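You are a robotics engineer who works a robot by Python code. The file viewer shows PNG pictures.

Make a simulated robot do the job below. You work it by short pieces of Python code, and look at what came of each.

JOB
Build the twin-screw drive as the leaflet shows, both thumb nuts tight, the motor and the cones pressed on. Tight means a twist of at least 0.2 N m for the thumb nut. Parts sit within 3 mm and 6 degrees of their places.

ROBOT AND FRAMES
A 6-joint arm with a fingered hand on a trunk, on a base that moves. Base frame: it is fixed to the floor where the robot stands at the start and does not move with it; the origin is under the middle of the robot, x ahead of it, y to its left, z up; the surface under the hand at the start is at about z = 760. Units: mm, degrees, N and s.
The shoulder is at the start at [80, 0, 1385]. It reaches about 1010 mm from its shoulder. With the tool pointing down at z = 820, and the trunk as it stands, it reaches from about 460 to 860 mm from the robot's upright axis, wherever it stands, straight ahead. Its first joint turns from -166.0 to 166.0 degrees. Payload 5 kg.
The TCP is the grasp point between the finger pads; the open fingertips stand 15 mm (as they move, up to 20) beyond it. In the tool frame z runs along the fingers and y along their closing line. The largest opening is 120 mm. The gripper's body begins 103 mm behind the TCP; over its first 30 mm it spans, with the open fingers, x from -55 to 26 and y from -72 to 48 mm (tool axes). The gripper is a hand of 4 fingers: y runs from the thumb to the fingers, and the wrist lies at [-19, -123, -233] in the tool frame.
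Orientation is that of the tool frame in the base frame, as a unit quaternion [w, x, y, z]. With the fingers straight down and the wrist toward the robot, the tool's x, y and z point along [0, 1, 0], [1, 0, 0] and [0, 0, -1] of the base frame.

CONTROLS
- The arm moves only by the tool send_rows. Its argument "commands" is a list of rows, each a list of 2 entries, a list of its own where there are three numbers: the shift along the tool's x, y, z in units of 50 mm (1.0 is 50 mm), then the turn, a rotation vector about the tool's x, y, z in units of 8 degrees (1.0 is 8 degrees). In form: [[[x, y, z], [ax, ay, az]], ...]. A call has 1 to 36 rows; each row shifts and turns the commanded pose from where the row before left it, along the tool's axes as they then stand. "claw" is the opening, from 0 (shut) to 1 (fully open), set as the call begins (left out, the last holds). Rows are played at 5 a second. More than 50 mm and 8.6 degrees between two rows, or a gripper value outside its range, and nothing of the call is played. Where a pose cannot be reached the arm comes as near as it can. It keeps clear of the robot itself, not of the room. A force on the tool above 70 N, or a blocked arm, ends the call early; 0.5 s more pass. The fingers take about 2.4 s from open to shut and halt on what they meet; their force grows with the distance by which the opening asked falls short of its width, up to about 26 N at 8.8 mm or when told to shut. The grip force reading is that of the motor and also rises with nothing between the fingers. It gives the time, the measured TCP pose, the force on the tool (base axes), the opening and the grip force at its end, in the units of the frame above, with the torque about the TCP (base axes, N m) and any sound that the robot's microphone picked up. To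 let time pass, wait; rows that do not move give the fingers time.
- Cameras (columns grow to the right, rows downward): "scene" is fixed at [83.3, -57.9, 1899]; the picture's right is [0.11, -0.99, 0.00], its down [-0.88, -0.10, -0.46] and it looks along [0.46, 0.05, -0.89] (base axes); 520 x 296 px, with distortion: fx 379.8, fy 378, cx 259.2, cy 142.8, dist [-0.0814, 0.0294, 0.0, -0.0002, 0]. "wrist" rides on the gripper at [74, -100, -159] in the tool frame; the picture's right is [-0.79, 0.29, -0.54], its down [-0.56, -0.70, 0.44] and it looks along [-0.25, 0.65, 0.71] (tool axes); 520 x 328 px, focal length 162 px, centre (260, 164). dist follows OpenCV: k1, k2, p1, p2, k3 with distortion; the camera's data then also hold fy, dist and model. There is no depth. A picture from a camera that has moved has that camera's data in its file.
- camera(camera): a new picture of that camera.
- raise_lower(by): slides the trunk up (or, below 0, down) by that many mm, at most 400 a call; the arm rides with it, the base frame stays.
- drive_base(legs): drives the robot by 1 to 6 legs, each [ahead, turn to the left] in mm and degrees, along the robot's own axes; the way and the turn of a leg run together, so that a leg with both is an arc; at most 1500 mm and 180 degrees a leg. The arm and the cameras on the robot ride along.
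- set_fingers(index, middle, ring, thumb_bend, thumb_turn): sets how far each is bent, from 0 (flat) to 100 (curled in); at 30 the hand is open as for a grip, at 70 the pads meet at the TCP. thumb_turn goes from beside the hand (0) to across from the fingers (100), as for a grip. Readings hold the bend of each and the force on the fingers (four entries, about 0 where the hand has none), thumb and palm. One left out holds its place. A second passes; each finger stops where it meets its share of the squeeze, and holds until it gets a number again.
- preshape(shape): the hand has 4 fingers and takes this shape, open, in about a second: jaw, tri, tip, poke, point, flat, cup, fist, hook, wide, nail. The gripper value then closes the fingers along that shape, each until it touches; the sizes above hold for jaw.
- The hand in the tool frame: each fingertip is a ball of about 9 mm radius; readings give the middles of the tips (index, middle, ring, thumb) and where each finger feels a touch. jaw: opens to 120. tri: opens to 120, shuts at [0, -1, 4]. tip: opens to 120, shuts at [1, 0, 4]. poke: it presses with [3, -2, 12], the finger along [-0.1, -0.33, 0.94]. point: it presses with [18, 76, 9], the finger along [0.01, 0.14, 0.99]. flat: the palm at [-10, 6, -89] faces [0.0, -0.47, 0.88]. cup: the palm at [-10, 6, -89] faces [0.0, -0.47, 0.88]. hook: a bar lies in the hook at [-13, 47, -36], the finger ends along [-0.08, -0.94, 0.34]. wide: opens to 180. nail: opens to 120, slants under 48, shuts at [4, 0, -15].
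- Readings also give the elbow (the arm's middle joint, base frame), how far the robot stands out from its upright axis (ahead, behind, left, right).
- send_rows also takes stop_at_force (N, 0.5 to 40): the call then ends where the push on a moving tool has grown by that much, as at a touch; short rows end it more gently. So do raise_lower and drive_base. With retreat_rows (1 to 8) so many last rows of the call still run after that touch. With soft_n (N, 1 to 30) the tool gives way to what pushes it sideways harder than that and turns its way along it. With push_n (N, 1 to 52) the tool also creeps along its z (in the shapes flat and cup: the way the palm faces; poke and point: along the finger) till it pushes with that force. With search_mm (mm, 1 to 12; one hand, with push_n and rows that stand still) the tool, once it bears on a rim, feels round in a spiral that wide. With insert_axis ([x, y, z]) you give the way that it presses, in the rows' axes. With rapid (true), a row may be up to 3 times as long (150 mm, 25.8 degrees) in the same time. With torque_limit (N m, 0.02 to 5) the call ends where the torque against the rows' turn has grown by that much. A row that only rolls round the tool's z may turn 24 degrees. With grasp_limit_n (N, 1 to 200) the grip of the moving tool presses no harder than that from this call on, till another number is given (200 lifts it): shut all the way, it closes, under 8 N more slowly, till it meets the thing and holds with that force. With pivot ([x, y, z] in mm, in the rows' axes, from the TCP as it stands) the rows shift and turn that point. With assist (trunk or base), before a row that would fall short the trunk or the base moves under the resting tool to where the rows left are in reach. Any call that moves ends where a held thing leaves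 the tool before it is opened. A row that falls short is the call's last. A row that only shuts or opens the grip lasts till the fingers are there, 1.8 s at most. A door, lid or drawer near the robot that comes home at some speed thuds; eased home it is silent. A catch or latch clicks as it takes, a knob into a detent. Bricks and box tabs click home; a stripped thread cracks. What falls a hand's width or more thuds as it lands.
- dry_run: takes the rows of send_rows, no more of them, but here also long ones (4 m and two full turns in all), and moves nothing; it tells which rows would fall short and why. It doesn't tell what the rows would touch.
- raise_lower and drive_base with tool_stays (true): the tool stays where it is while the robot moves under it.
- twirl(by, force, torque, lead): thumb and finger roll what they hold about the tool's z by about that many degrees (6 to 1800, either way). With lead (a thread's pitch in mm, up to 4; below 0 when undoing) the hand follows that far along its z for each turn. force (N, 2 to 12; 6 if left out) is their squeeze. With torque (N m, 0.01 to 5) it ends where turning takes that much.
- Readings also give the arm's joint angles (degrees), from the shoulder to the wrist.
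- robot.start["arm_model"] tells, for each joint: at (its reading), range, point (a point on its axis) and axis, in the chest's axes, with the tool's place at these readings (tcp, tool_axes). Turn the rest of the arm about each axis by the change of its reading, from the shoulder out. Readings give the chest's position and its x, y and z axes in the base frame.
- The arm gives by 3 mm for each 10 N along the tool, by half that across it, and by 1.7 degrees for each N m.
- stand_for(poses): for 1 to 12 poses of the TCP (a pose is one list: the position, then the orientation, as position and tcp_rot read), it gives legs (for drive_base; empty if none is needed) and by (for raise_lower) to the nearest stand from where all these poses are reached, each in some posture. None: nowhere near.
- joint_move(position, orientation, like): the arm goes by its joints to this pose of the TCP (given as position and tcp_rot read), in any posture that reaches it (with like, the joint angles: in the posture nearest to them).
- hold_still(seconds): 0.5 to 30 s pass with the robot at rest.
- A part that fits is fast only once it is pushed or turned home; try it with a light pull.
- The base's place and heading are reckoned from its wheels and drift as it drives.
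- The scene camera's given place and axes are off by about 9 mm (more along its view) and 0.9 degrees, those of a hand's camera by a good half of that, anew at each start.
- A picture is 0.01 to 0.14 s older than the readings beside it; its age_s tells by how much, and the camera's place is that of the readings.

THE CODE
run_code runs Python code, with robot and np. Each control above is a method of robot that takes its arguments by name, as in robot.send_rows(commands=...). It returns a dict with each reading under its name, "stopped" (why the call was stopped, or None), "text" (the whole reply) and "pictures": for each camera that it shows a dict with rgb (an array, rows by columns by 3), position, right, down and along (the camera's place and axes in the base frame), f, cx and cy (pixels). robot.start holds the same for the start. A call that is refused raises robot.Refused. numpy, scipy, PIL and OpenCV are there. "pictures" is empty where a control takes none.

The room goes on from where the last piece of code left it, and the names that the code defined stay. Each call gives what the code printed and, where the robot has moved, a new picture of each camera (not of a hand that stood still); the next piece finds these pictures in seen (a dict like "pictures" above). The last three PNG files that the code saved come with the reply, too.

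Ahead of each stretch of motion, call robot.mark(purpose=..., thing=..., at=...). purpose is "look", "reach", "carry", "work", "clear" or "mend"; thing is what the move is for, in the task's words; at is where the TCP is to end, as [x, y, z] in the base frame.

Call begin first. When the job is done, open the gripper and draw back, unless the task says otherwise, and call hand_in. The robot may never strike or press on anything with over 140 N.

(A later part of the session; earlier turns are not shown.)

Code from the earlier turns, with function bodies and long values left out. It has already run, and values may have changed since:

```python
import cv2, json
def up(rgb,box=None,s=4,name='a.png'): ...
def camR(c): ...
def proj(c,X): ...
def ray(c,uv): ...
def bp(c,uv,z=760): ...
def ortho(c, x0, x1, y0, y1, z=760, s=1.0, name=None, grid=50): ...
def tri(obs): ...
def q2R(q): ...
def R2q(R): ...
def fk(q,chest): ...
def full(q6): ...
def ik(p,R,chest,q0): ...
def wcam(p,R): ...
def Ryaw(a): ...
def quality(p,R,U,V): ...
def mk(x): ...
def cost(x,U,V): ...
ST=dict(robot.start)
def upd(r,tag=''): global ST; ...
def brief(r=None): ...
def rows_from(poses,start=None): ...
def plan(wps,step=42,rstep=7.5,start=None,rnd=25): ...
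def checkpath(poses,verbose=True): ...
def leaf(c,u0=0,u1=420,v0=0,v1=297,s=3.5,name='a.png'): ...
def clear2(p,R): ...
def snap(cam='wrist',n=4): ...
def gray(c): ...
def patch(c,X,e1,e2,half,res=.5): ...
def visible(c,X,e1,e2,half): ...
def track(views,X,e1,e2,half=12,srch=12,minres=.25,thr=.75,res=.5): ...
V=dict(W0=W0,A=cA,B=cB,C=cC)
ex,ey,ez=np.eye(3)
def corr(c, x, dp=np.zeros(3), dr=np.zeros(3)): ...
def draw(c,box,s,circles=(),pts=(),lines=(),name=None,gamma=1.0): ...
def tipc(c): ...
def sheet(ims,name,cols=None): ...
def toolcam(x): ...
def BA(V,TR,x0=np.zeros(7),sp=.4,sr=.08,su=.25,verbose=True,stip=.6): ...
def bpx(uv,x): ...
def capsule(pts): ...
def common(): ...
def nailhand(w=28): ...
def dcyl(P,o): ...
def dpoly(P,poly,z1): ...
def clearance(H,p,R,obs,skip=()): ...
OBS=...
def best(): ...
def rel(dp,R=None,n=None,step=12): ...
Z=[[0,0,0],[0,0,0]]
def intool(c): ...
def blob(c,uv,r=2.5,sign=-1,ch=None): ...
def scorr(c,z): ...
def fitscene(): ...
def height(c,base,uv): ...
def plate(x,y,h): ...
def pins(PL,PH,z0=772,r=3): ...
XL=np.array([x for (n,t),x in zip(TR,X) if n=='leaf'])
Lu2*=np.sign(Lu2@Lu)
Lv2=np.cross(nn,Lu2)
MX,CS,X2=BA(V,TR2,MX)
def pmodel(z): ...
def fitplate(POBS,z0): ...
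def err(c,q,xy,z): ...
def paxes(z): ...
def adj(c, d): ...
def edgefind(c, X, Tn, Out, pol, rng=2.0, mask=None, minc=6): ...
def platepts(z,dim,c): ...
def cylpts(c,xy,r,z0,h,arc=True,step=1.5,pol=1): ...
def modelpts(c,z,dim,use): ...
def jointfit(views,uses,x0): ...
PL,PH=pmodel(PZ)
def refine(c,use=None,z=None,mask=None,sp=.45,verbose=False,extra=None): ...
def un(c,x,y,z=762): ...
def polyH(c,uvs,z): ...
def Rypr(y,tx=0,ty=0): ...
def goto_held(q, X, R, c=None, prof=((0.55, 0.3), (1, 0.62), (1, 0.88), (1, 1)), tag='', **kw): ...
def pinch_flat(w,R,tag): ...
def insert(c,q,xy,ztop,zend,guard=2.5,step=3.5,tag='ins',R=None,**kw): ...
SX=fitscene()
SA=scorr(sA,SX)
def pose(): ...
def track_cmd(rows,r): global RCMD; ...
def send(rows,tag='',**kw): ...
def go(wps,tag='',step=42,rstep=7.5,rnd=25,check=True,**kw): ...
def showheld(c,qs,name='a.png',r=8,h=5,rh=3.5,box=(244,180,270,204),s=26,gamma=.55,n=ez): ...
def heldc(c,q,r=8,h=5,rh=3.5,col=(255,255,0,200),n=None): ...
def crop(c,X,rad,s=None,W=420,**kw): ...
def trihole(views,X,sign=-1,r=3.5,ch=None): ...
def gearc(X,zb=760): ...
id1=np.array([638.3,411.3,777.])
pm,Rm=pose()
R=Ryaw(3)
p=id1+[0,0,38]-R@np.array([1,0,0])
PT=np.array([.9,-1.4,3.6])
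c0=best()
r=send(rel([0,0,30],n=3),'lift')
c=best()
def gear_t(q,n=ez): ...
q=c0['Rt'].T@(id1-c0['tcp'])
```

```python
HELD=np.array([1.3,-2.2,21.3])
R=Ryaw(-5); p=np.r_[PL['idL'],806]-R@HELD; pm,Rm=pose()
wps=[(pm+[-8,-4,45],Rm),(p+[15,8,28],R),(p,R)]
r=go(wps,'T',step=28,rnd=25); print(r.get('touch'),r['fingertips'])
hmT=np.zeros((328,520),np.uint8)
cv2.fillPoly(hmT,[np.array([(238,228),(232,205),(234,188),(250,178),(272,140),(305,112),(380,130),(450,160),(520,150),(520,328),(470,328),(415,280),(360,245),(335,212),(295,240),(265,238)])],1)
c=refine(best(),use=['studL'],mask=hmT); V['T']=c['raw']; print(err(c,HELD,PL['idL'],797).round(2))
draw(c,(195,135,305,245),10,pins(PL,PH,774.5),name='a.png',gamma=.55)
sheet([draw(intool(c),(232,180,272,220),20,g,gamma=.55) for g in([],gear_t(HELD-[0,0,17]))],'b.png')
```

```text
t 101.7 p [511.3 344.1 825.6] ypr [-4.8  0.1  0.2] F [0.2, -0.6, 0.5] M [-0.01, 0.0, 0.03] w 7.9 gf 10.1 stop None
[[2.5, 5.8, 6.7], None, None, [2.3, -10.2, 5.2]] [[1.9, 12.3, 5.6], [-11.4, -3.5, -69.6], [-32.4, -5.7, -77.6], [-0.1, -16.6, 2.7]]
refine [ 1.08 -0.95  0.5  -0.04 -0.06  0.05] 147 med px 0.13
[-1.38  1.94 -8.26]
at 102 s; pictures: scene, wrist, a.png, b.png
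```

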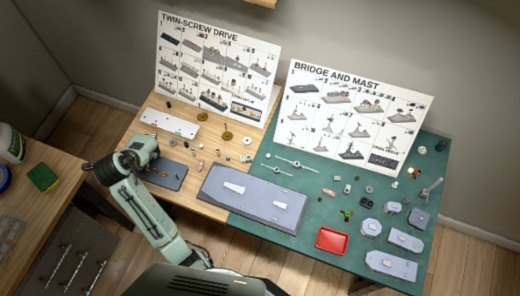

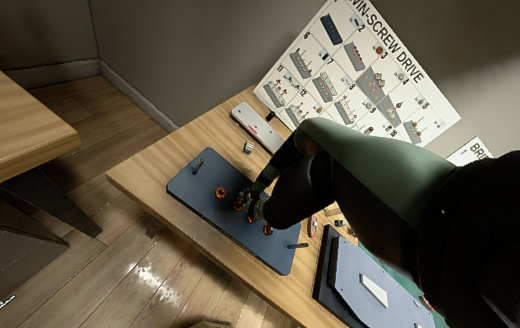

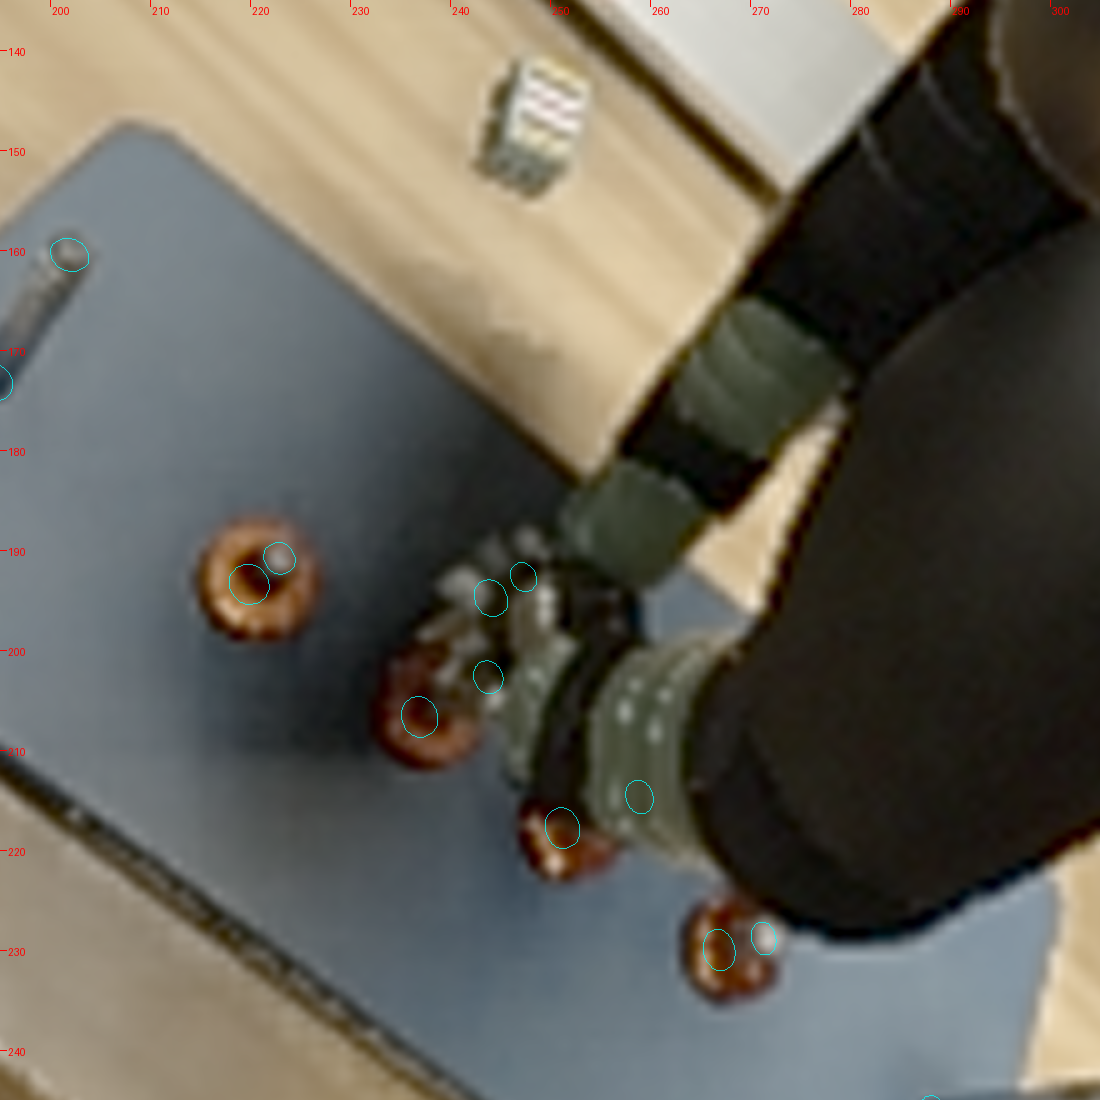

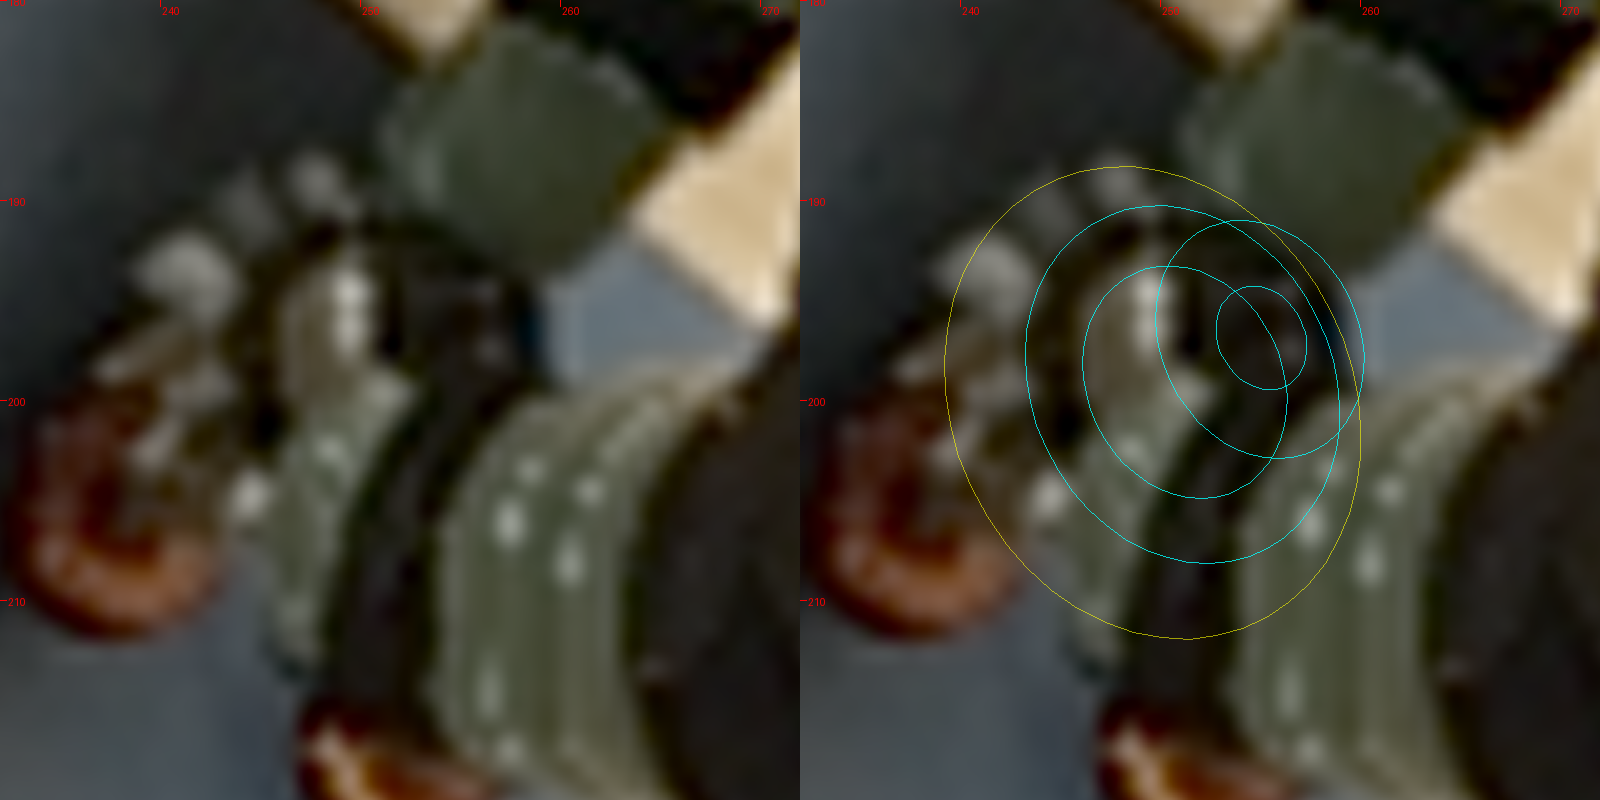

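```python
HELD=np.array([2.2,-2.3,21.3])
def align(c,q,xy,z,use=['studL'],mask=None,R=None):
    d=err(c,q,xy,z); pm,Rm=pose(); R=Rm if R is None else R
    d=(np.r_[xy,z]-R@Rm.T@c['Rt']@q)-c['tcp']
    r=send(rows_from([(pm+d*[.75,.75,.5],R),(pm+d,R)]),'align')
    c=refine(best(),use=use,mask=mask); print('left',err(c,q,xy,z).round(2),r.get('touch')); return c
c=align(c,HELD,PL['idL'],799.3,mask=hmT)
sheet([draw(intool(c),(232,180,272,220),20,g,gamma=.55) for g in([],gear_t(HELD-[0,0,17]))],'b.png')
```

```text
t 102.5 p [509.5 344.5 820.8] ypr [-4.8  0.2  0.1] F [0.3, -0.1, -0.2] M [0.03, 0.01, -0.02] w 7.9 gf 10.1 stop None
refine [ 1.66  0.31  0.29 -0.01 -0.06  0.11] 146 med px 0.11
left [0.37 0.15 0.24] [[1.3, 6.1, 5.6], None, None, [1.7, -10.5, 5.1]]
at 102 s; pictures: scene, wrist, b.png
```

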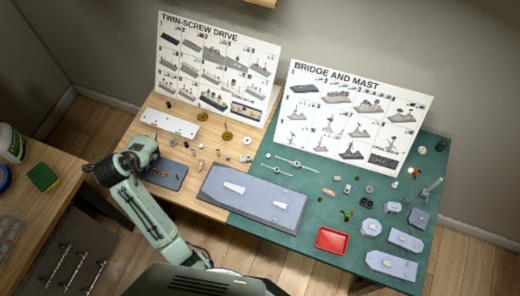

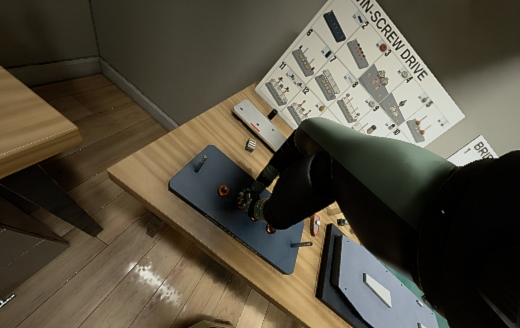

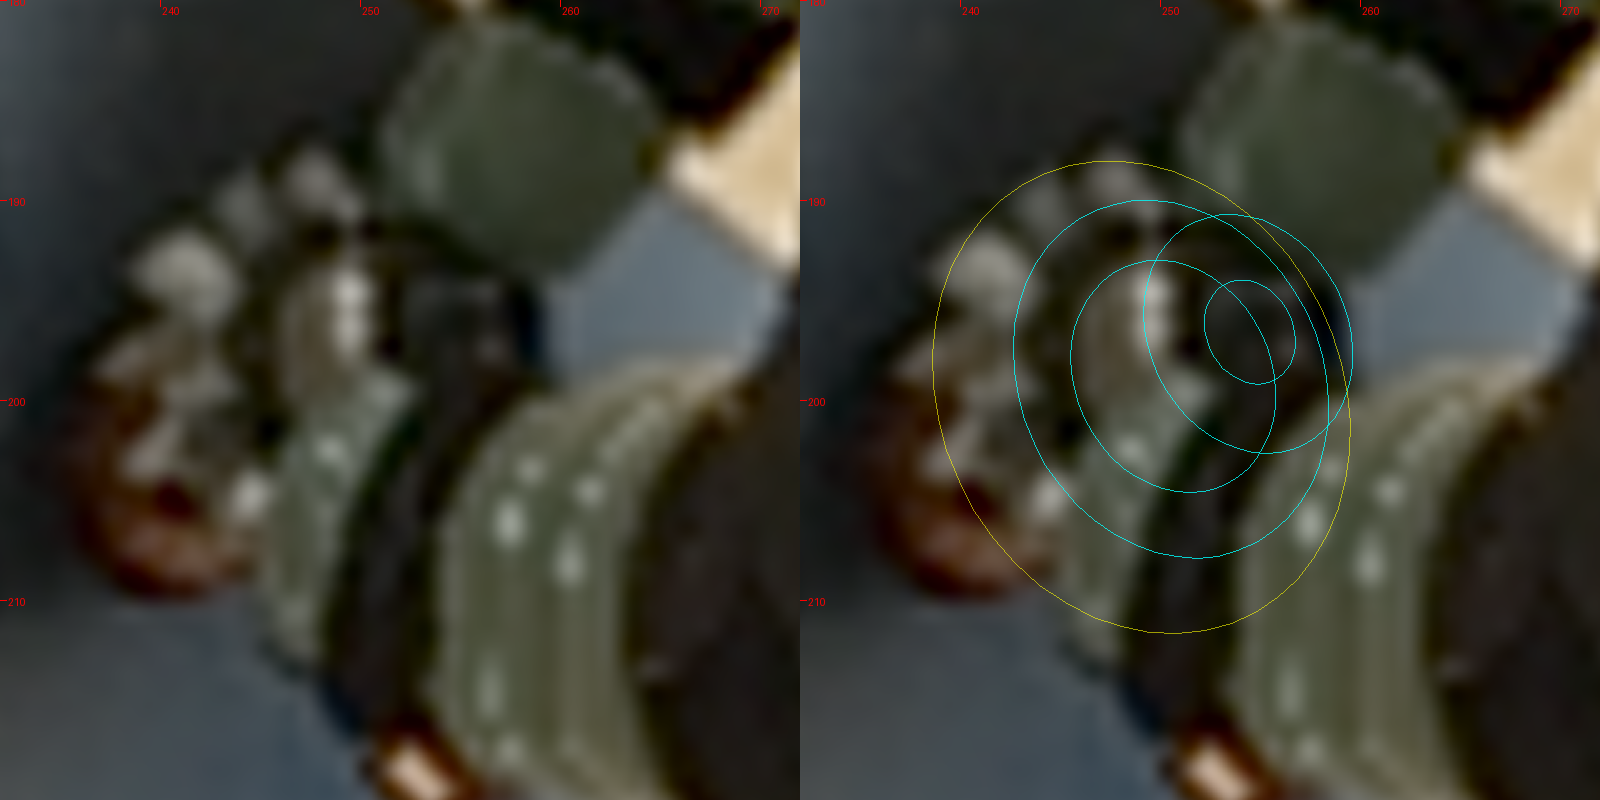

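```python
r=send(rel([0,0.1,-20],n=7),'ins',stop_at_force=4); print(r.get('touch'),r['finger forces'])
c=refine(best(),use=['studL'],mask=hmT); print(err(c,HELD,PL['idL'],780).round(2))
sheet([draw(intool(c),(232,180,272,220),20,g,gamma=.55) for g in([],gear_t(HELD-[0,0,17]))],'b.png')
```

```text
t 104.6 p [510.2 344.8 802.7] ypr [-4.8  0.2  0.1] F [0.8, 0.5, 2.3] M [-0.01, -0.03, 0.01] w 7.9 gf 9.9 stop stopped in row 7: the force on the tool changed by as much as was asked; the commanded pose now lies on the row's line, as far along as the tool got
[[2.0, 6.2, 5.6], None, None, [1.9, -10.1, 4.9]] [11.3, 0.0, 0.0, 0.0, 11.2, 0.1]
refine [ 0.43 -0.27 -0.18 -0.01 -0.04  0.07] 149 med px 0.12
[ 0.85 -0.39 -1.47]
at 105 s; pictures: scene, wrist, b.png
```

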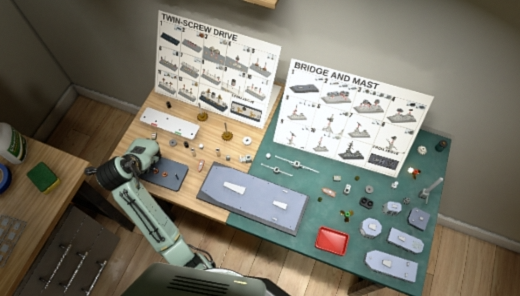

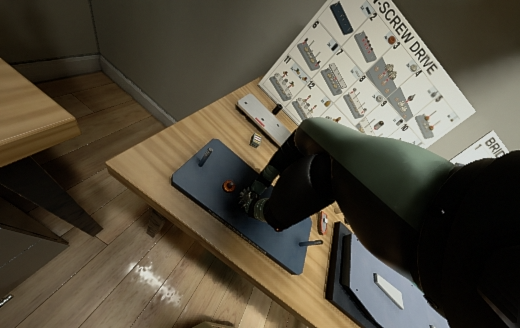

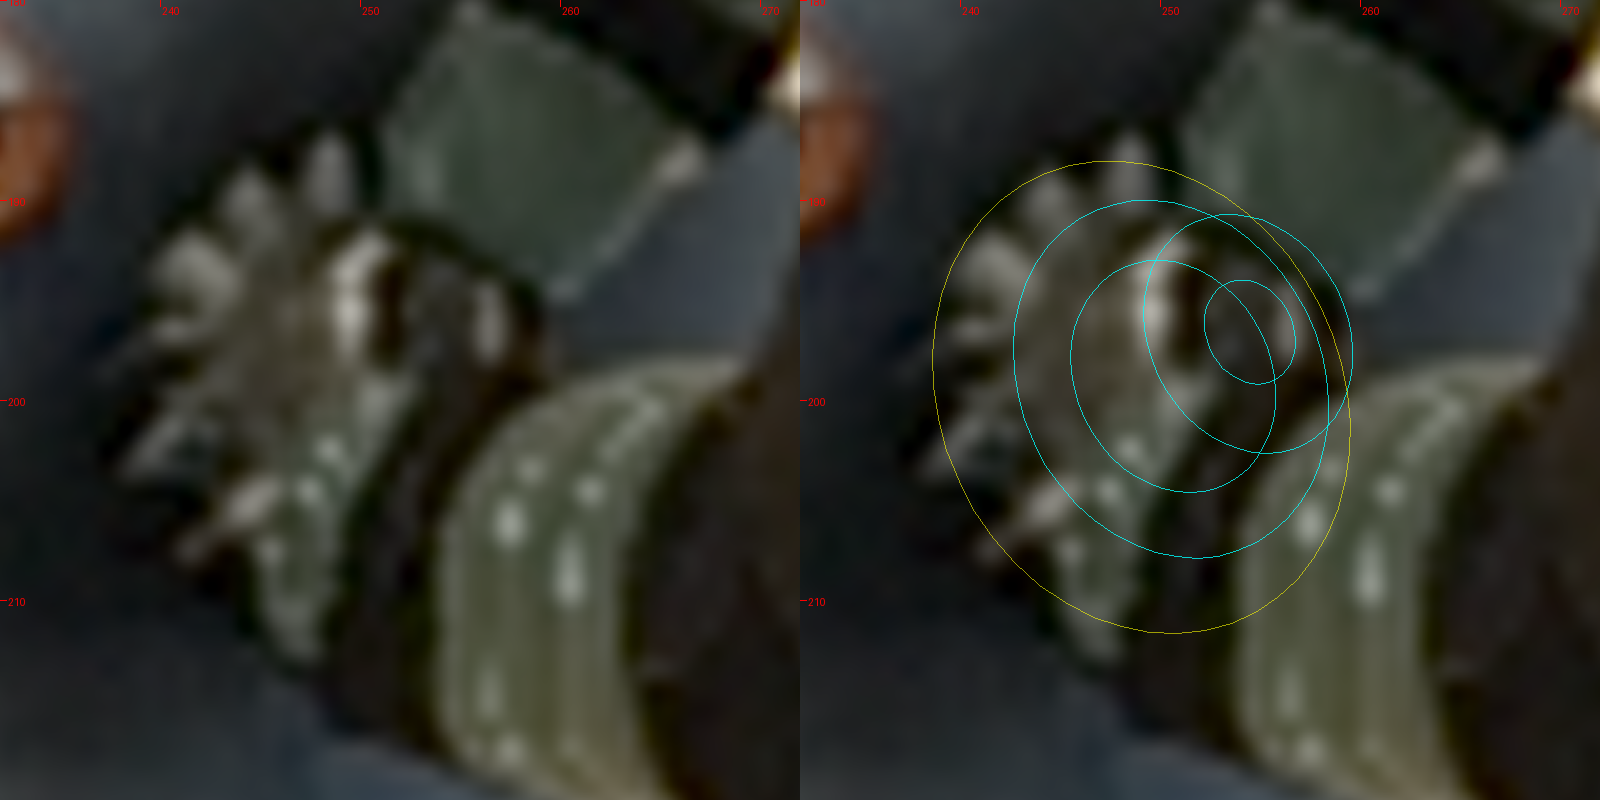

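```python
N_=CS['N']; O_=CS['O']; P_=CS['P']
print('L2 TR',tri([(SA,(433.8,96.5)),(N_,(248.5,37.0))]))
print('L2 BR',tri([(SA,(396.4,177.3)),(N_,(171.8,188.4)),(CS['H'],(273.2,118.9))]))
print('L2 foot',bp(N_,(220.2,136.7),760), 'wall floor line',bp(N_,(234,229),80),bp(N_,(311,291),80),'corner',bp(N_,(325,290),80))
sheet([crop(CS[k],(683,-547,770),22,W=500) for k in('N','O','P')]+[crop(CS[k],(699,-609,785),30,W=500) for k in('N','O')],'a.png',3)
draw(SA,(380,80,520,260),6,name='b.png')
```

```text
L2 TR (array([ 719.37052298, -484.73875441, 1024.14184632]), [array([ 0.09, -0.04]), array([-0.16, -0.03])])
L2 BR (array([ 572.83593482, -454.81946347,  765.79199523]), [array([ 0.22, -0.  ]), array([-0.37,  0.28]), array([-0.23, -0.24])])
L2 foot [ 764.14493304 -495.30099656  760.        ] wall floor line [ 728.04876625 -775.09108153   80.        ] [  512.77269893 -1362.29128143    80.        ] corner [  536.40054984 -1476.66533359    80.        ]
at 105 s; pictures: a.png, b.png
```

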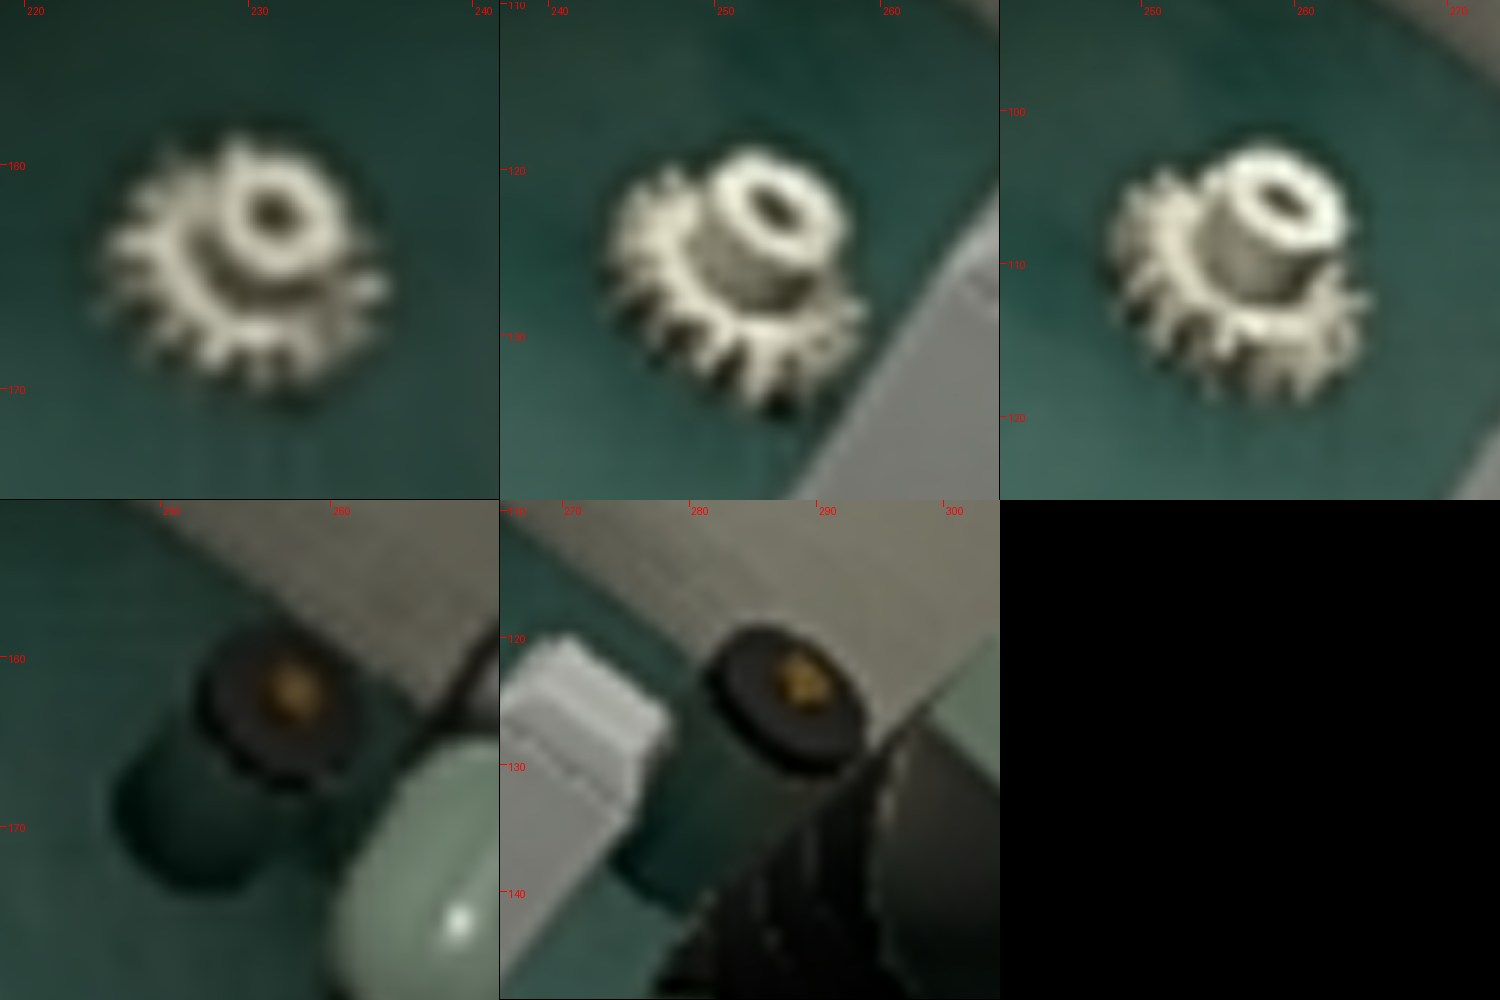

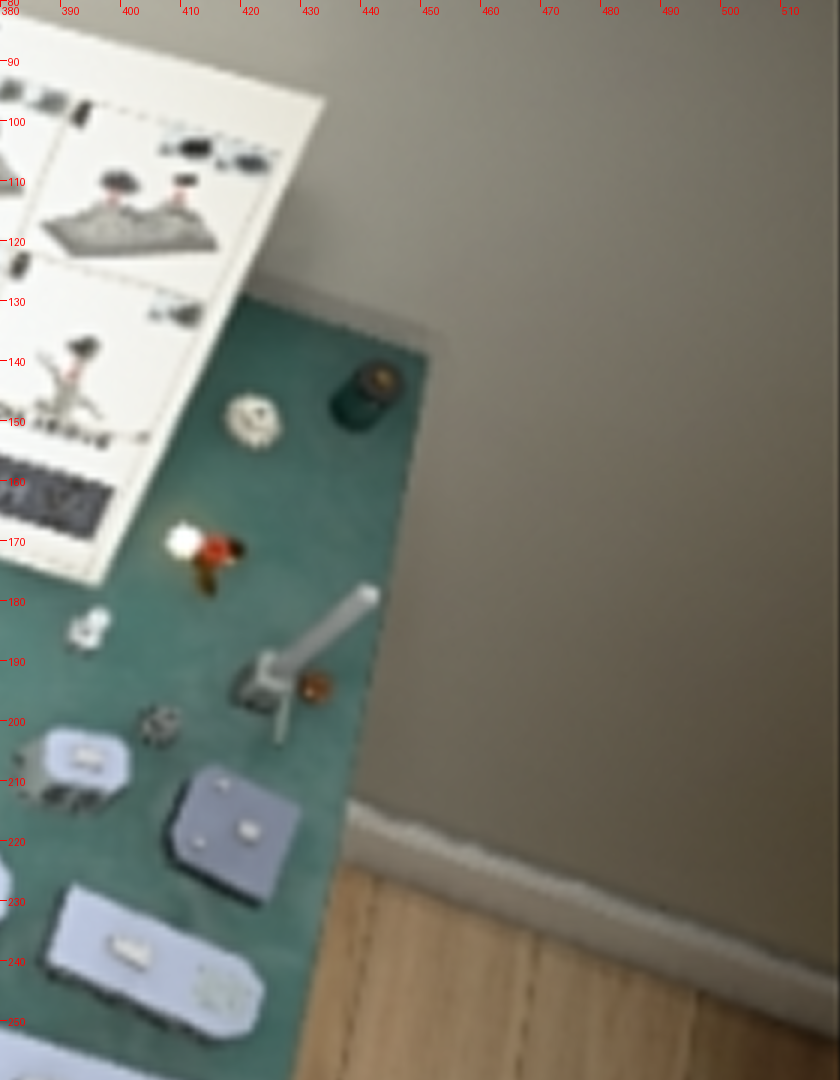

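```python
id2=trihole(['N','O','P'],tri([(N_,(231.1,162.3)),(O_,(253.5,122.4)),(P_,(259,105.9))])[0])
mot=tri([(N_,(257.8,162.2)),(O_,(289,123.8)),(SA,(443.6,143.2))]); print(mot)
print(bp(SA,(435.8,222.3),0)[:2]@[.965,-.262],bp(SA,(520,253),0)[:2]@[.965,-.262])
def drect(P,o,u,v,lu,lv):
    d=P-o; a=np.clip(d@u,0,lu); b=np.clip(d@v,0,lv); return np.linalg.norm(d-a[:,None]*u-b[:,None]*v,axis=1)
BR2=np.array([571.,-454.5,761]); BR1=np.array([706.,1,761.])
ROOM=dict(leaf2=lambda P:drect(P,BR2,-Lu2,Lv2,422,303),leaf1=lambda P:drect(P,BR1,-Lu2,Lv2,422,303),wall=lambda P:903-P[:,:2]@[.965,-.262],
  stand2=lambda P:drect(P,BR2,-Lu2,np.array([.965,-.262,0]),422,200),stand1=lambda P:drect(P,BR1,-Lu2,np.array([.965,-.262,0]),422,200))
print('check leaflets',ROOM['leaf1'](XL).max(),BR2+300*Lv2)
def tiphand(w=26):
    d=(w-26)/2
    H=capsule([((-.4,-23-d,3.3),9),((1,-38-.9*d,-20),11),((2,-50-.5*d,-66),14),((0,-45,-110),20)])
    H+=capsule([((2,19+d,4.5),9),((3,29+.9*d,-11),9.5),((5,42+.5*d,-36),10),((8,40,-83),12)])
    return np.array(H+common()+capsule([((14,20,-95),15),((12,-30,-110),17),((10,-60,-140),19)]))
def armpts(q,ch):
    pts=fk(q,ch)[2]; el=pts[3]; wr=pts[5]; sh=pts[1]
    return np.array(capsule([(sh,65),(el,62),(.5*(el+wr),50),(wr,52)]))
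def clear_all(H,p,R,ch=None,q0=None,skip=(),top=4):
    ch=np.array(ST['chest position']) if ch is None else ch
    q,e=ik(p,R,ch,ST['joint angles'] if q0 is None else q0)
    S=np.r_[np.c_[H[:,:3]@R.T+p,H[:,3]],armpts(q,ch)]
    out=clearance(S,np.zeros(3),np.eye(3),OBS,skip)+[(round(float((f(S[:,:3])-S[:,3]).min()),1),k) for k,f in ROOM.items()]
    return sorted(out)[:top],q,e
OBS['table']=([(497,508),(212,-515),(740,-658),(1025,365)],760)
OBS['table']=([(487,508),(212,-515),(740,-658),(1015,365)],760)
OBS['motor']=(*mot[0][:2],15,801)
Ht=tiphand()
for dz in(-145,-220,-300):
    for yaw in(-45,-35,-25,-15):
        R=Ryaw(yaw); cl,q,e=clear_all(Ht,np.r_[id2[:2],776.5]-R@PT,R,np.array([0,0,1384.3+dz]),[40,50,0,50,10,-80,-10],skip=['id2','table'])
        print(dz,yaw,round(e,1),q.round(),cl)
```

```text
[ 683.78 -547.49  776.65] [0.11 0.23 0.33]
(array([ 699.10734531, -608.9198518 ,  799.85110224]), [array([-0.23,  0.36]), array([-0.04, -0.22]), array([ 0.17, -0.22])])
894.266622773657 890.2257371255643
check leaflets 11.28255452994821 [ 714.51411711 -493.16918385 1021.59238748]
-145 -45 0.0 [ 43.  54.   0.  40.  -1. -57.   2.] [(-6.8, 'leaf2'), (9.8, 'motor'), (31.3, 'red'), (43.5, 'stand2')]
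-145 -35 0.0 [ 45.  55.   0.  37.   7. -56. -12.] [(9.5, 'leaf2'), (11.0, 'motor'), (28.6, 'red'), (46.4, 'wall')]
-145 -25 0.0 [ 47.  59.   0.  29.  16. -54. -27.] [(10.6, 'motor'), (23.6, 'leaf2'), (27.1, 'red'), (45.7, 'wall')]
-145 -15 2.5 [ 48.  67.   0.  12.  26. -49. -45.] [(10.9, 'motor'), (27.0, 'red'), (32.5, 'leaf2'), (45.3, 'wall')]
-220 -45 0.0 [ 43.  55.   0.  51.  -1. -68.   2.] [(-6.8, 'leaf2'), (9.8, 'motor'), (31.3, 'red'), (43.5, 'stand2')]
-220 -35 0.0 [ 45.  56.   0.  48.   7. -68. -11.] [(9.5, 'leaf2'), (11.0, 'motor'), (28.6, 'red'), (46.4, 'wall')]
-220 -25 0.0 [ 47.  58.   0.  43.  14. -67. -23.] [(10.6, 'motor'), (23.6, 'leaf2'), (27.1, 'red'), (45.7, 'wall')]
-220 -15 0.0 [ 48.  62.   0.  35.  21. -67. -36.] [(10.9, 'motor'), (27.0, 'red'), (32.5, 'leaf2'), (45.3, 'wall')]
-300 -45 0.0 [ 43.  59.   0.  56.  -1. -78.   1.] [(-6.8, 'leaf2'), (9.8, 'motor'), (31.3, 'red'), (43.5, 'stand2')]
-300 -35 0.0 [ 45.  60.   0.  54.   6. -77. -10.] [(9.5, 'leaf2'), (11.0, 'motor'), (28.6, 'red'), (46.4, 'wall')]
-300 -25 0.0 [ 47.  62.   0.  50.  13. -77. -21.] [(10.6, 'motor'), (23.6, 'leaf2'), (27.1, 'red'), (45.7, 'wall')]
-300 -15 0.0 [ 48.  65.   0.  43.  20. -76. -32.] [(10.9, 'motor'), (27.0, 'red'), (32.5, 'leaf2'), (45.3, 'wall')]
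at 105 s; pictures: none, as the robot has not moved
```

```python
ROOM['wall']=lambda P:888-P[:,:2]@[.965,-.262]
def checkall(ps,H,skip=('table',),first=0):
    q=ST['joint angles']; out=[]; worst=0
    for p,R in ps:
        cl,q,e=clear_all(H,p,R,None,q,skip,1); out.append(cl[0]); worst=max(worst,e)
    print('ik',round(worst,1),'n',len(ps),' '.join('%s:%d'%(k,v) for v,k in out)); return min(out[first:])[0],worst
OBS.pop('idL',None); OBS['gearL']=(*PL['idL'],8,798)
R=Ryaw(-25); pm,Rm=pose(); p=np.r_[id2[:2],812]-R@PT
wps=[(pm+[0,0,75],Rm),(np.array([590,0,915.]),Ryaw(-15)),(np.array([545,-380,955.]),R),(np.array([560,-555,955.]),R),(p+[-10,-8,115],R),(p,R)]
ps=plan(wps,rnd=40); m,w=checkall(ps,Ht,skip=('table','id2','gearL','pin','idR','shL'))
assert m>14 and w<.5
robot.mark(purpose='clear',thing='idler gear',at=(pm+[0,0,40]).tolist())
r=send([Z],'open',claw=26/120); print(r['fingertips'])
robot.mark(purpose='reach',thing='idler gear',at=(p-[0,0,35]).tolist())
r=go(wps,'U',rnd=40)
c=best(); V['U']=c['raw']; CS['U']=c
draw(c,(210,140,320,260),10,gearc(id2)+tipc(c),name='a.png',gamma=.6)
draw(scorr(snap('scene'),SX),(115,140,195,195),11,name='c.png')
```

```text
ik 0.8 n 31 shR:56 shR:78 shR:85 studR:68 studR:67 sl1:81 sl2:87 sh2:81 sh2:83 sh2:102 deck:125 deck:112 deck:100 deck:89 deck:80 deck:75 deck:75 deck:80 tray:83 tray:90 leaf2:96 leaf2:84 mast:53 mast:34 mast:40 mast:65 leaf2:52 wall:37 leaf2:33 leaf2:28 leaf2:25
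Traceback (most recent call last):
  File "code79", line 12, in <module>
    assert m>14 and w<.5
           ^^^^^^^^^^^^^
AssertionError
at 105 s; pictures: none, as the robot has not moved
```

```python
q=ST['joint angles']
for a,b in ps:
    q,e=ik(a,b,np.array(ST['chest position']),q)
    if e>.05 or abs(q[5])>112: print(a.round(),q.round(),round(e,1))
wps=[(pm+[0,0,70],Rm),(np.array([610,0,890.]),Ryaw(-15)),(np.array([565,-380,945.]),R),(np.array([560,-555,955.]),R),(p+[-10,-8,115],R),(p,R)]
ps=plan(wps,rnd=40); m,w=checkall(ps,Ht,skip=('table','id2','gearL','pin','idR','shL'))
print(robot.dry_run(commands=rows_from(ps))['text'])
```

```text
[526. 278. 885.] [ -40.   21.    0.  121.  -29. -112.   29.] 0.0
[535. 238. 889.] [ -36.   20.    0.  124.  -27. -113.   26.] 0.0
[544. 198. 894.] [ -30.   19.    0.  126.  -25. -114.   23.] 0.0
[554. 158. 898.] [ -25.   19.    0.  128.  -22. -114.   20.] 0.0
[563. 118. 902.] [ -19.   19.    0.  129.  -20. -114.   17.] 0.0
[572.  78. 907.] [ -13.   19.    0.  130.  -17. -114.   14.] 0.0
[581.  38. 911.] [  -7.   20.    0.  130.  -14. -114.   12.] 0.0
[587.  -2. 915.] [  -2.   21.    0.  129.  -11. -114.    9.] 0.0
[585. -43. 920.] [   4.   21.    0.  130.   -8. -115.    6.] 0.0
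[580. -84. 924.] [  10.   22.    0.  130.   -5. -115.    4.] 0.1
[ 575. -125.  928.] [  15.   23.    0.  129.   -2. -115.    1.] 0.8
[ 570. -165.  932.] [  21.   24.    0.  128.    1. -115.   -1.] 0.7
[ 566. -206.  937.] [  26.   26.    0.  126.    4. -115.   -3.] 0.0
[ 561. -247.  941.] [  31.   28.    0.  123.    6. -114.   -5.] 0.0
[ 556. -288.  945.] [  36.   30.    0.  120.    9. -113.   -7.] 0.0
[ 551. -328.  950.] [  40.   32.    0.  116.   11. -112.   -9.] 0.0
ik 0.0 n 31 shR:56 shR:75 shR:78 studR:60 studR:59 sl1:67 sl2:70 sh2:59 sh2:62 sh2:84 yard:106 leaf2:102 leaf2:99 deck:91 deck:82 deck:76 deck:74 deck:78 tray:83 leaf2:83 leaf2:78 leaf2:71 mast:53 mast:34 mast:40 mast:65 leaf2:53 wall:37 leaf2:33 leaf2:28 leaf2:25
every row is in reach
fingertips at the last pose, as now bent (base frame): [[693.0, -553.0, 811.0], [674.0, -558.0, 886.0], [662.0, -577.0, 893.0], [666.0, -542.0, 813.0]]
at 105 s; pictures: scene, wrist
```

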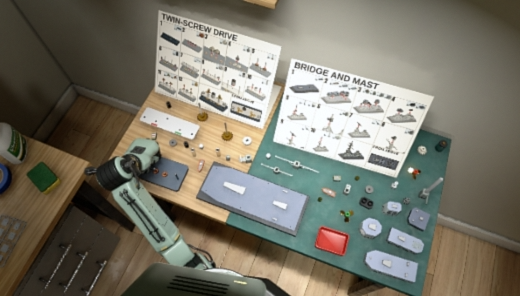

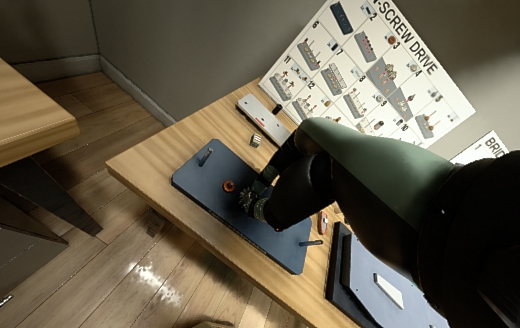

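```python
robot.mark(purpose='clear',thing='idler gear',at=(pm+[0,0,40]).tolist())
r=send([Z],'open',claw=26/120); print(r['fingertips'])
robot.mark(purpose='reach',thing='idler gear',at=(p-[0,0,35]).tolist())
r=go(wps,'U',rnd=40,check=False); print(p)
c=best(); V['U']=c['raw']; CS['U']=c
draw(c,(210,140,320,260),10,gearc(id2)+tipc(c),name='a.png',gamma=.6)
draw(scorr(snap('scene'),SX),(115,140,195,195),11,name='c.png')
```

```text
t 106.4 p [510.3 344.9 802.2] ypr [-4.8  0.2  0.1] F [-0.8, 0.2, -0.4] M [-0.02, -0.01, 0.02] w 29.7 gf 0.0 stop None
[[1.0, 22.5, 4.2], [-11.0, -4.0, -55.3], [-33.2, -7.7, -64.0], [0.8, -22.1, 3.0]]
t 113.0 p [ 681.4 -550.4  813.7] ypr [-25.3   0.1   0.1] F [0.0, -0.6, 0.5] M [-0.04, 0.01, 0.01] w 29.5 gf 0.0 stop None
[ 684.66667379 -548.89409669  815.6       ]
at 113 s; pictures: scene, wrist, a.png, c.png
```

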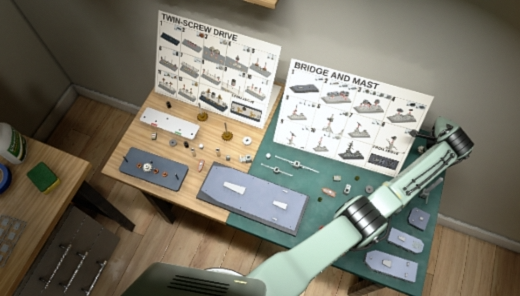

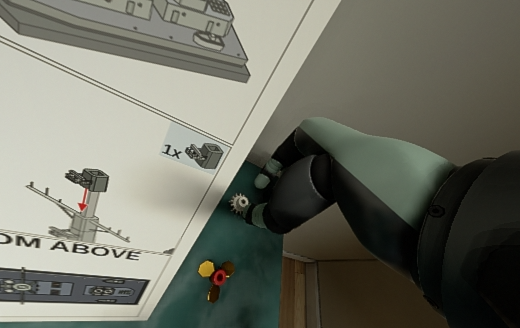

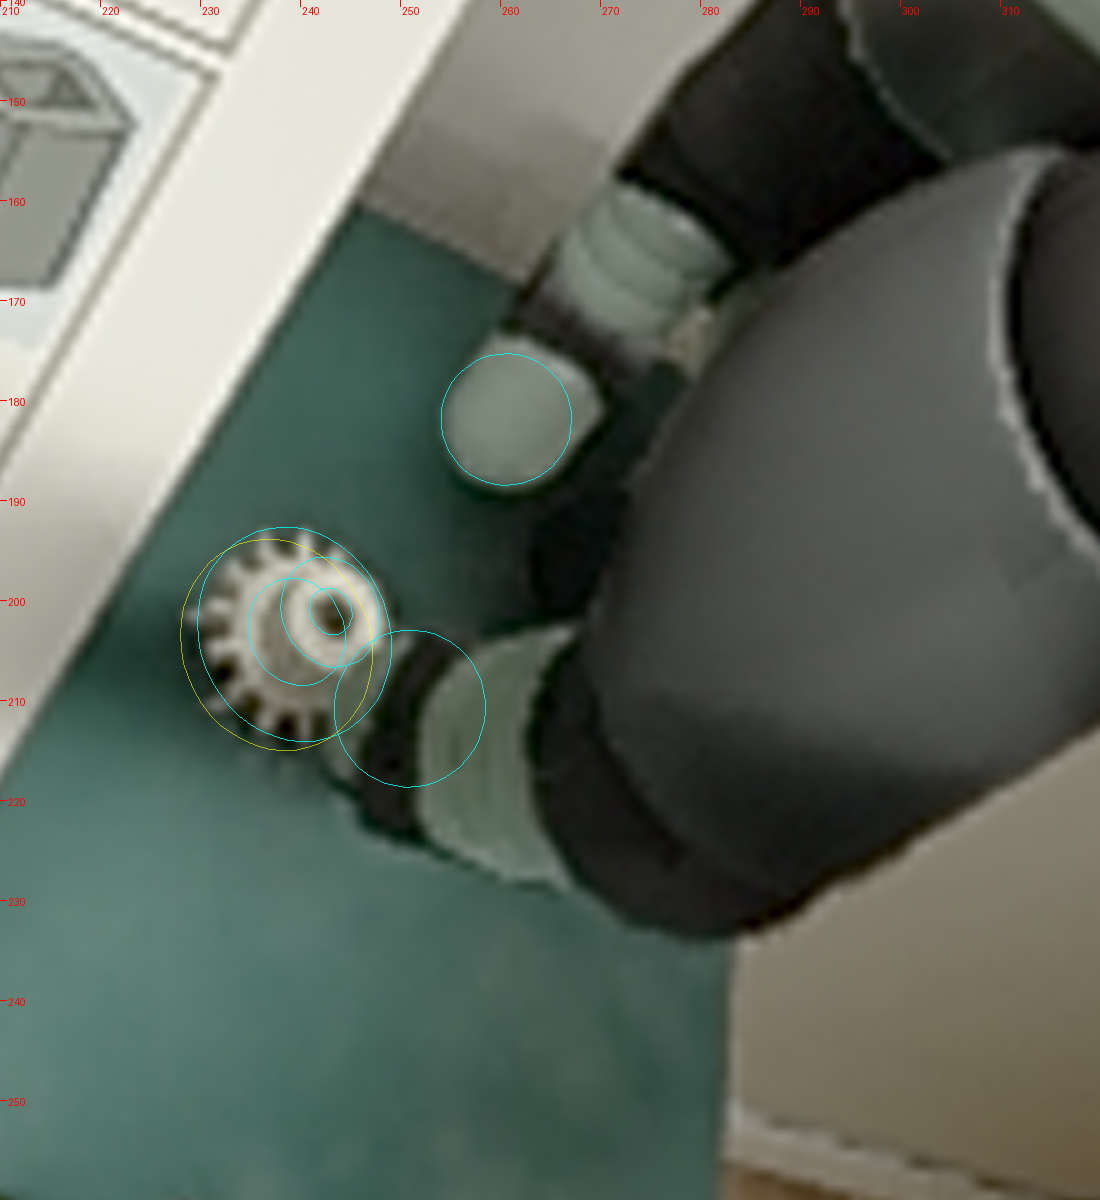

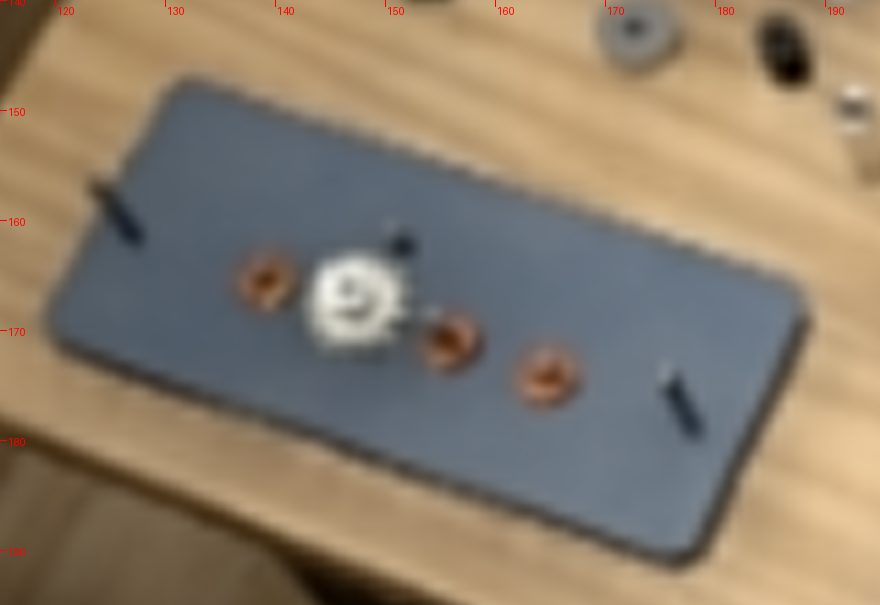

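```python
def phase(c,ctr,z,n,rs,mask=None,arc=None,sign=1):
    a=np.radians(np.arange(0,360,2.)); out=0; tot=0
    for r_ in rs:
        X=np.c_[ctr[0]+r_*np.cos(a),ctr[1]+r_*np.sin(a),np.full(len(a),z)]
        u=proj(c,X).astype(np.float32); g=cv2.remap(gray(c),u[None,:,0]-.5,u[None,:,1]-.5,cv2.INTER_CUBIC)[0]
        v=c['position'][:2]-np.array(ctr[:2]); h0=np.arctan2(v[1],v[0]) if arc is None else np.radians(arc[0]); w0=np.radians(100 if arc is None else arc[1])
        da=np.abs((a-h0+np.pi)%(2*np.pi)-np.pi); w=np.where(da<w0,np.cos(da/w0*np.pi/2)**.5,0) if True else 0
        w=np.nan_to_num(w); k=int(180/n); gs=np.convolve(np.r_[g[-k:],g,g[:k]],np.ones(k)/k,'same')[k:-k]
        out=out+sign*np.sum(w*(g-gs)*np.exp(1j*n*a)); tot+=w.sum()
    return round(float(np.degrees(np.angle(out))/n%(360/n)),1), round(float(abs(out)/tot),1)
np.seterr(invalid='ignore')
id2[:2]=bp(c,blob(c,proj(c,id2),2.2),777)[:2]; print(id2)
for k in('U','N','O','P'): print(k,phase(CS[k],id2,767.5,14,(13,14),arc=(60,80) if k=='U' else None))
r=goto_held(PT,np.r_[id2[:2],777],R,c,tag='S2',stop_at_force=4)
c=best(); d=np.r_[id2[:2],777]-(c['tcp']+c['Rt']@PT); print(d.round(1),r['finger forces'])
draw(c,(225,165,285,230),16,gearc(id2)+tipc(c),name='a.png',gamma=.6)
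```

```text
[ 682.65518358 -547.895738    776.64780415]
U (25.1, 21.0)
N (24.3, 10.6)
O (23.0, 11.3)
P (21.8, 9.9)
t 114.8 p [ 683.6 -549.9  783.4] ypr [-25.2   0.1  -0.1] F [-0.3, 0.1, -0.3] M [0.01, 0.02, -0.03] w 29.5 gf 0.0 stop None
[ 0.1  0.1 -2.4] [0.0, 0.0, 0.1, 0.0, 0.0, 0.0]
at 115 s; pictures: scene, wrist, a.png
```

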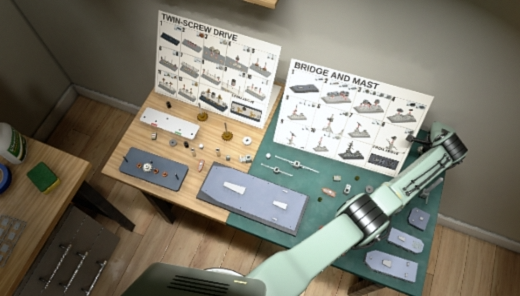

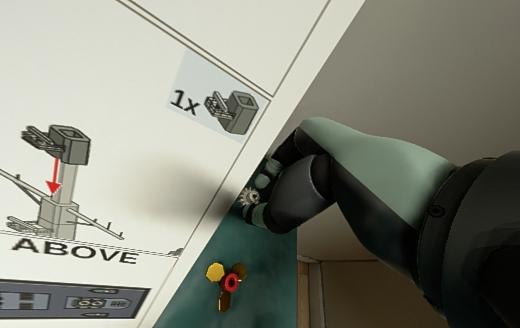

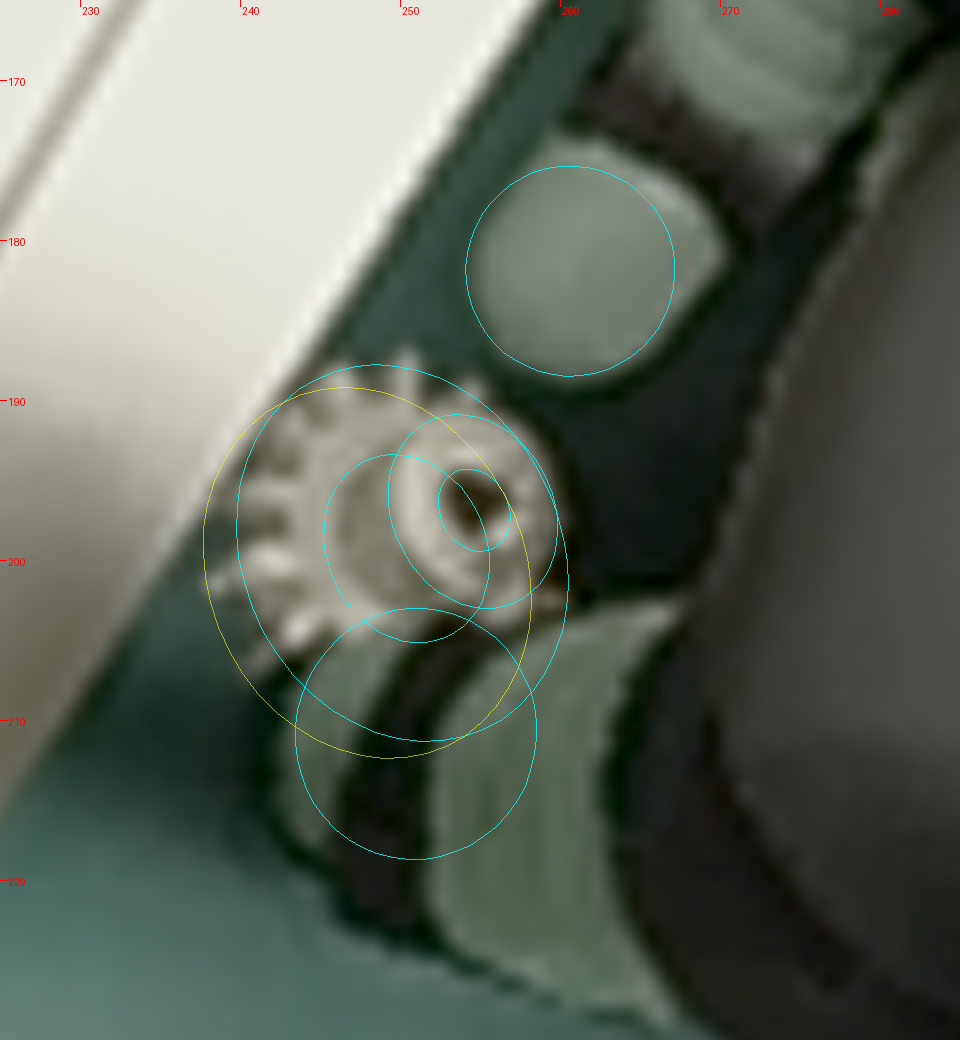

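```python
r=send(rel([0,0,-2.3],n=1)+[Z]*2,'grip',claw=0,grasp_limit_n=10); print(r.get('touch'),r['finger forces'],r['fingertips'])
c0=best(); q=c0['Rt'].T@(id2-c0['tcp']); print(q)
robot.mark(purpose='carry',thing='idler gear',at=[*PL['idR'],802])
r=send(rel([0,0,36],n=3),'lift'); print(r.get('touch'),r['finger forces'],r['fingertips'])
c=best(); cI2=c
sheet([draw(intool(k),(232,180,272,220),20,gear_t([1.7,-2.2,4.8]),gamma=.7) for k in(c0,c)],'a.png')
```

```text
t 115.9 p [ 682.3 -550.2  782.1] ypr [-25.3   0.1  -0.1] F [-0.2, 0.9, 1.7] M [0.02, -0.02, -0.03] w 13.6 gf 0.0 stop None
[[2.0, 15.1, 10.9], None, None, [0.9, -6.6, 5.4]] [1.1, 0.0, 0.0, 0.0, 0.9, 0.1] [[2.1, 17.2, 6.0], [-11.8, -4.0, -55.8], [-33.2, -7.7, -64.0], [-0.3, -14.6, 4.3]]
[ 1.43355761 -0.45307443  4.90556663]
t 117.0 p [ 683.4 -549.2  817.8] ypr [-25.3   0.1  -0.1] F [-1.3, 1.3, -0.7] M [0.02, 0.03, 0.0] w 13.3 gf 9.9 stop None
[[2.9, 13.3, 8.1], None, None, [-0.8, -5.4, 3.6]] [8.2, 0.0, 0.0, 0.0, 9.3, 0.0] [[2.4, 16.6, 4.1], [-10.9, -4.3, -64.9], [-33.1, -8.3, -74.4], [-0.9, -12.0, 2.4]]
at 117 s; pictures: scene, wrist, a.png
```

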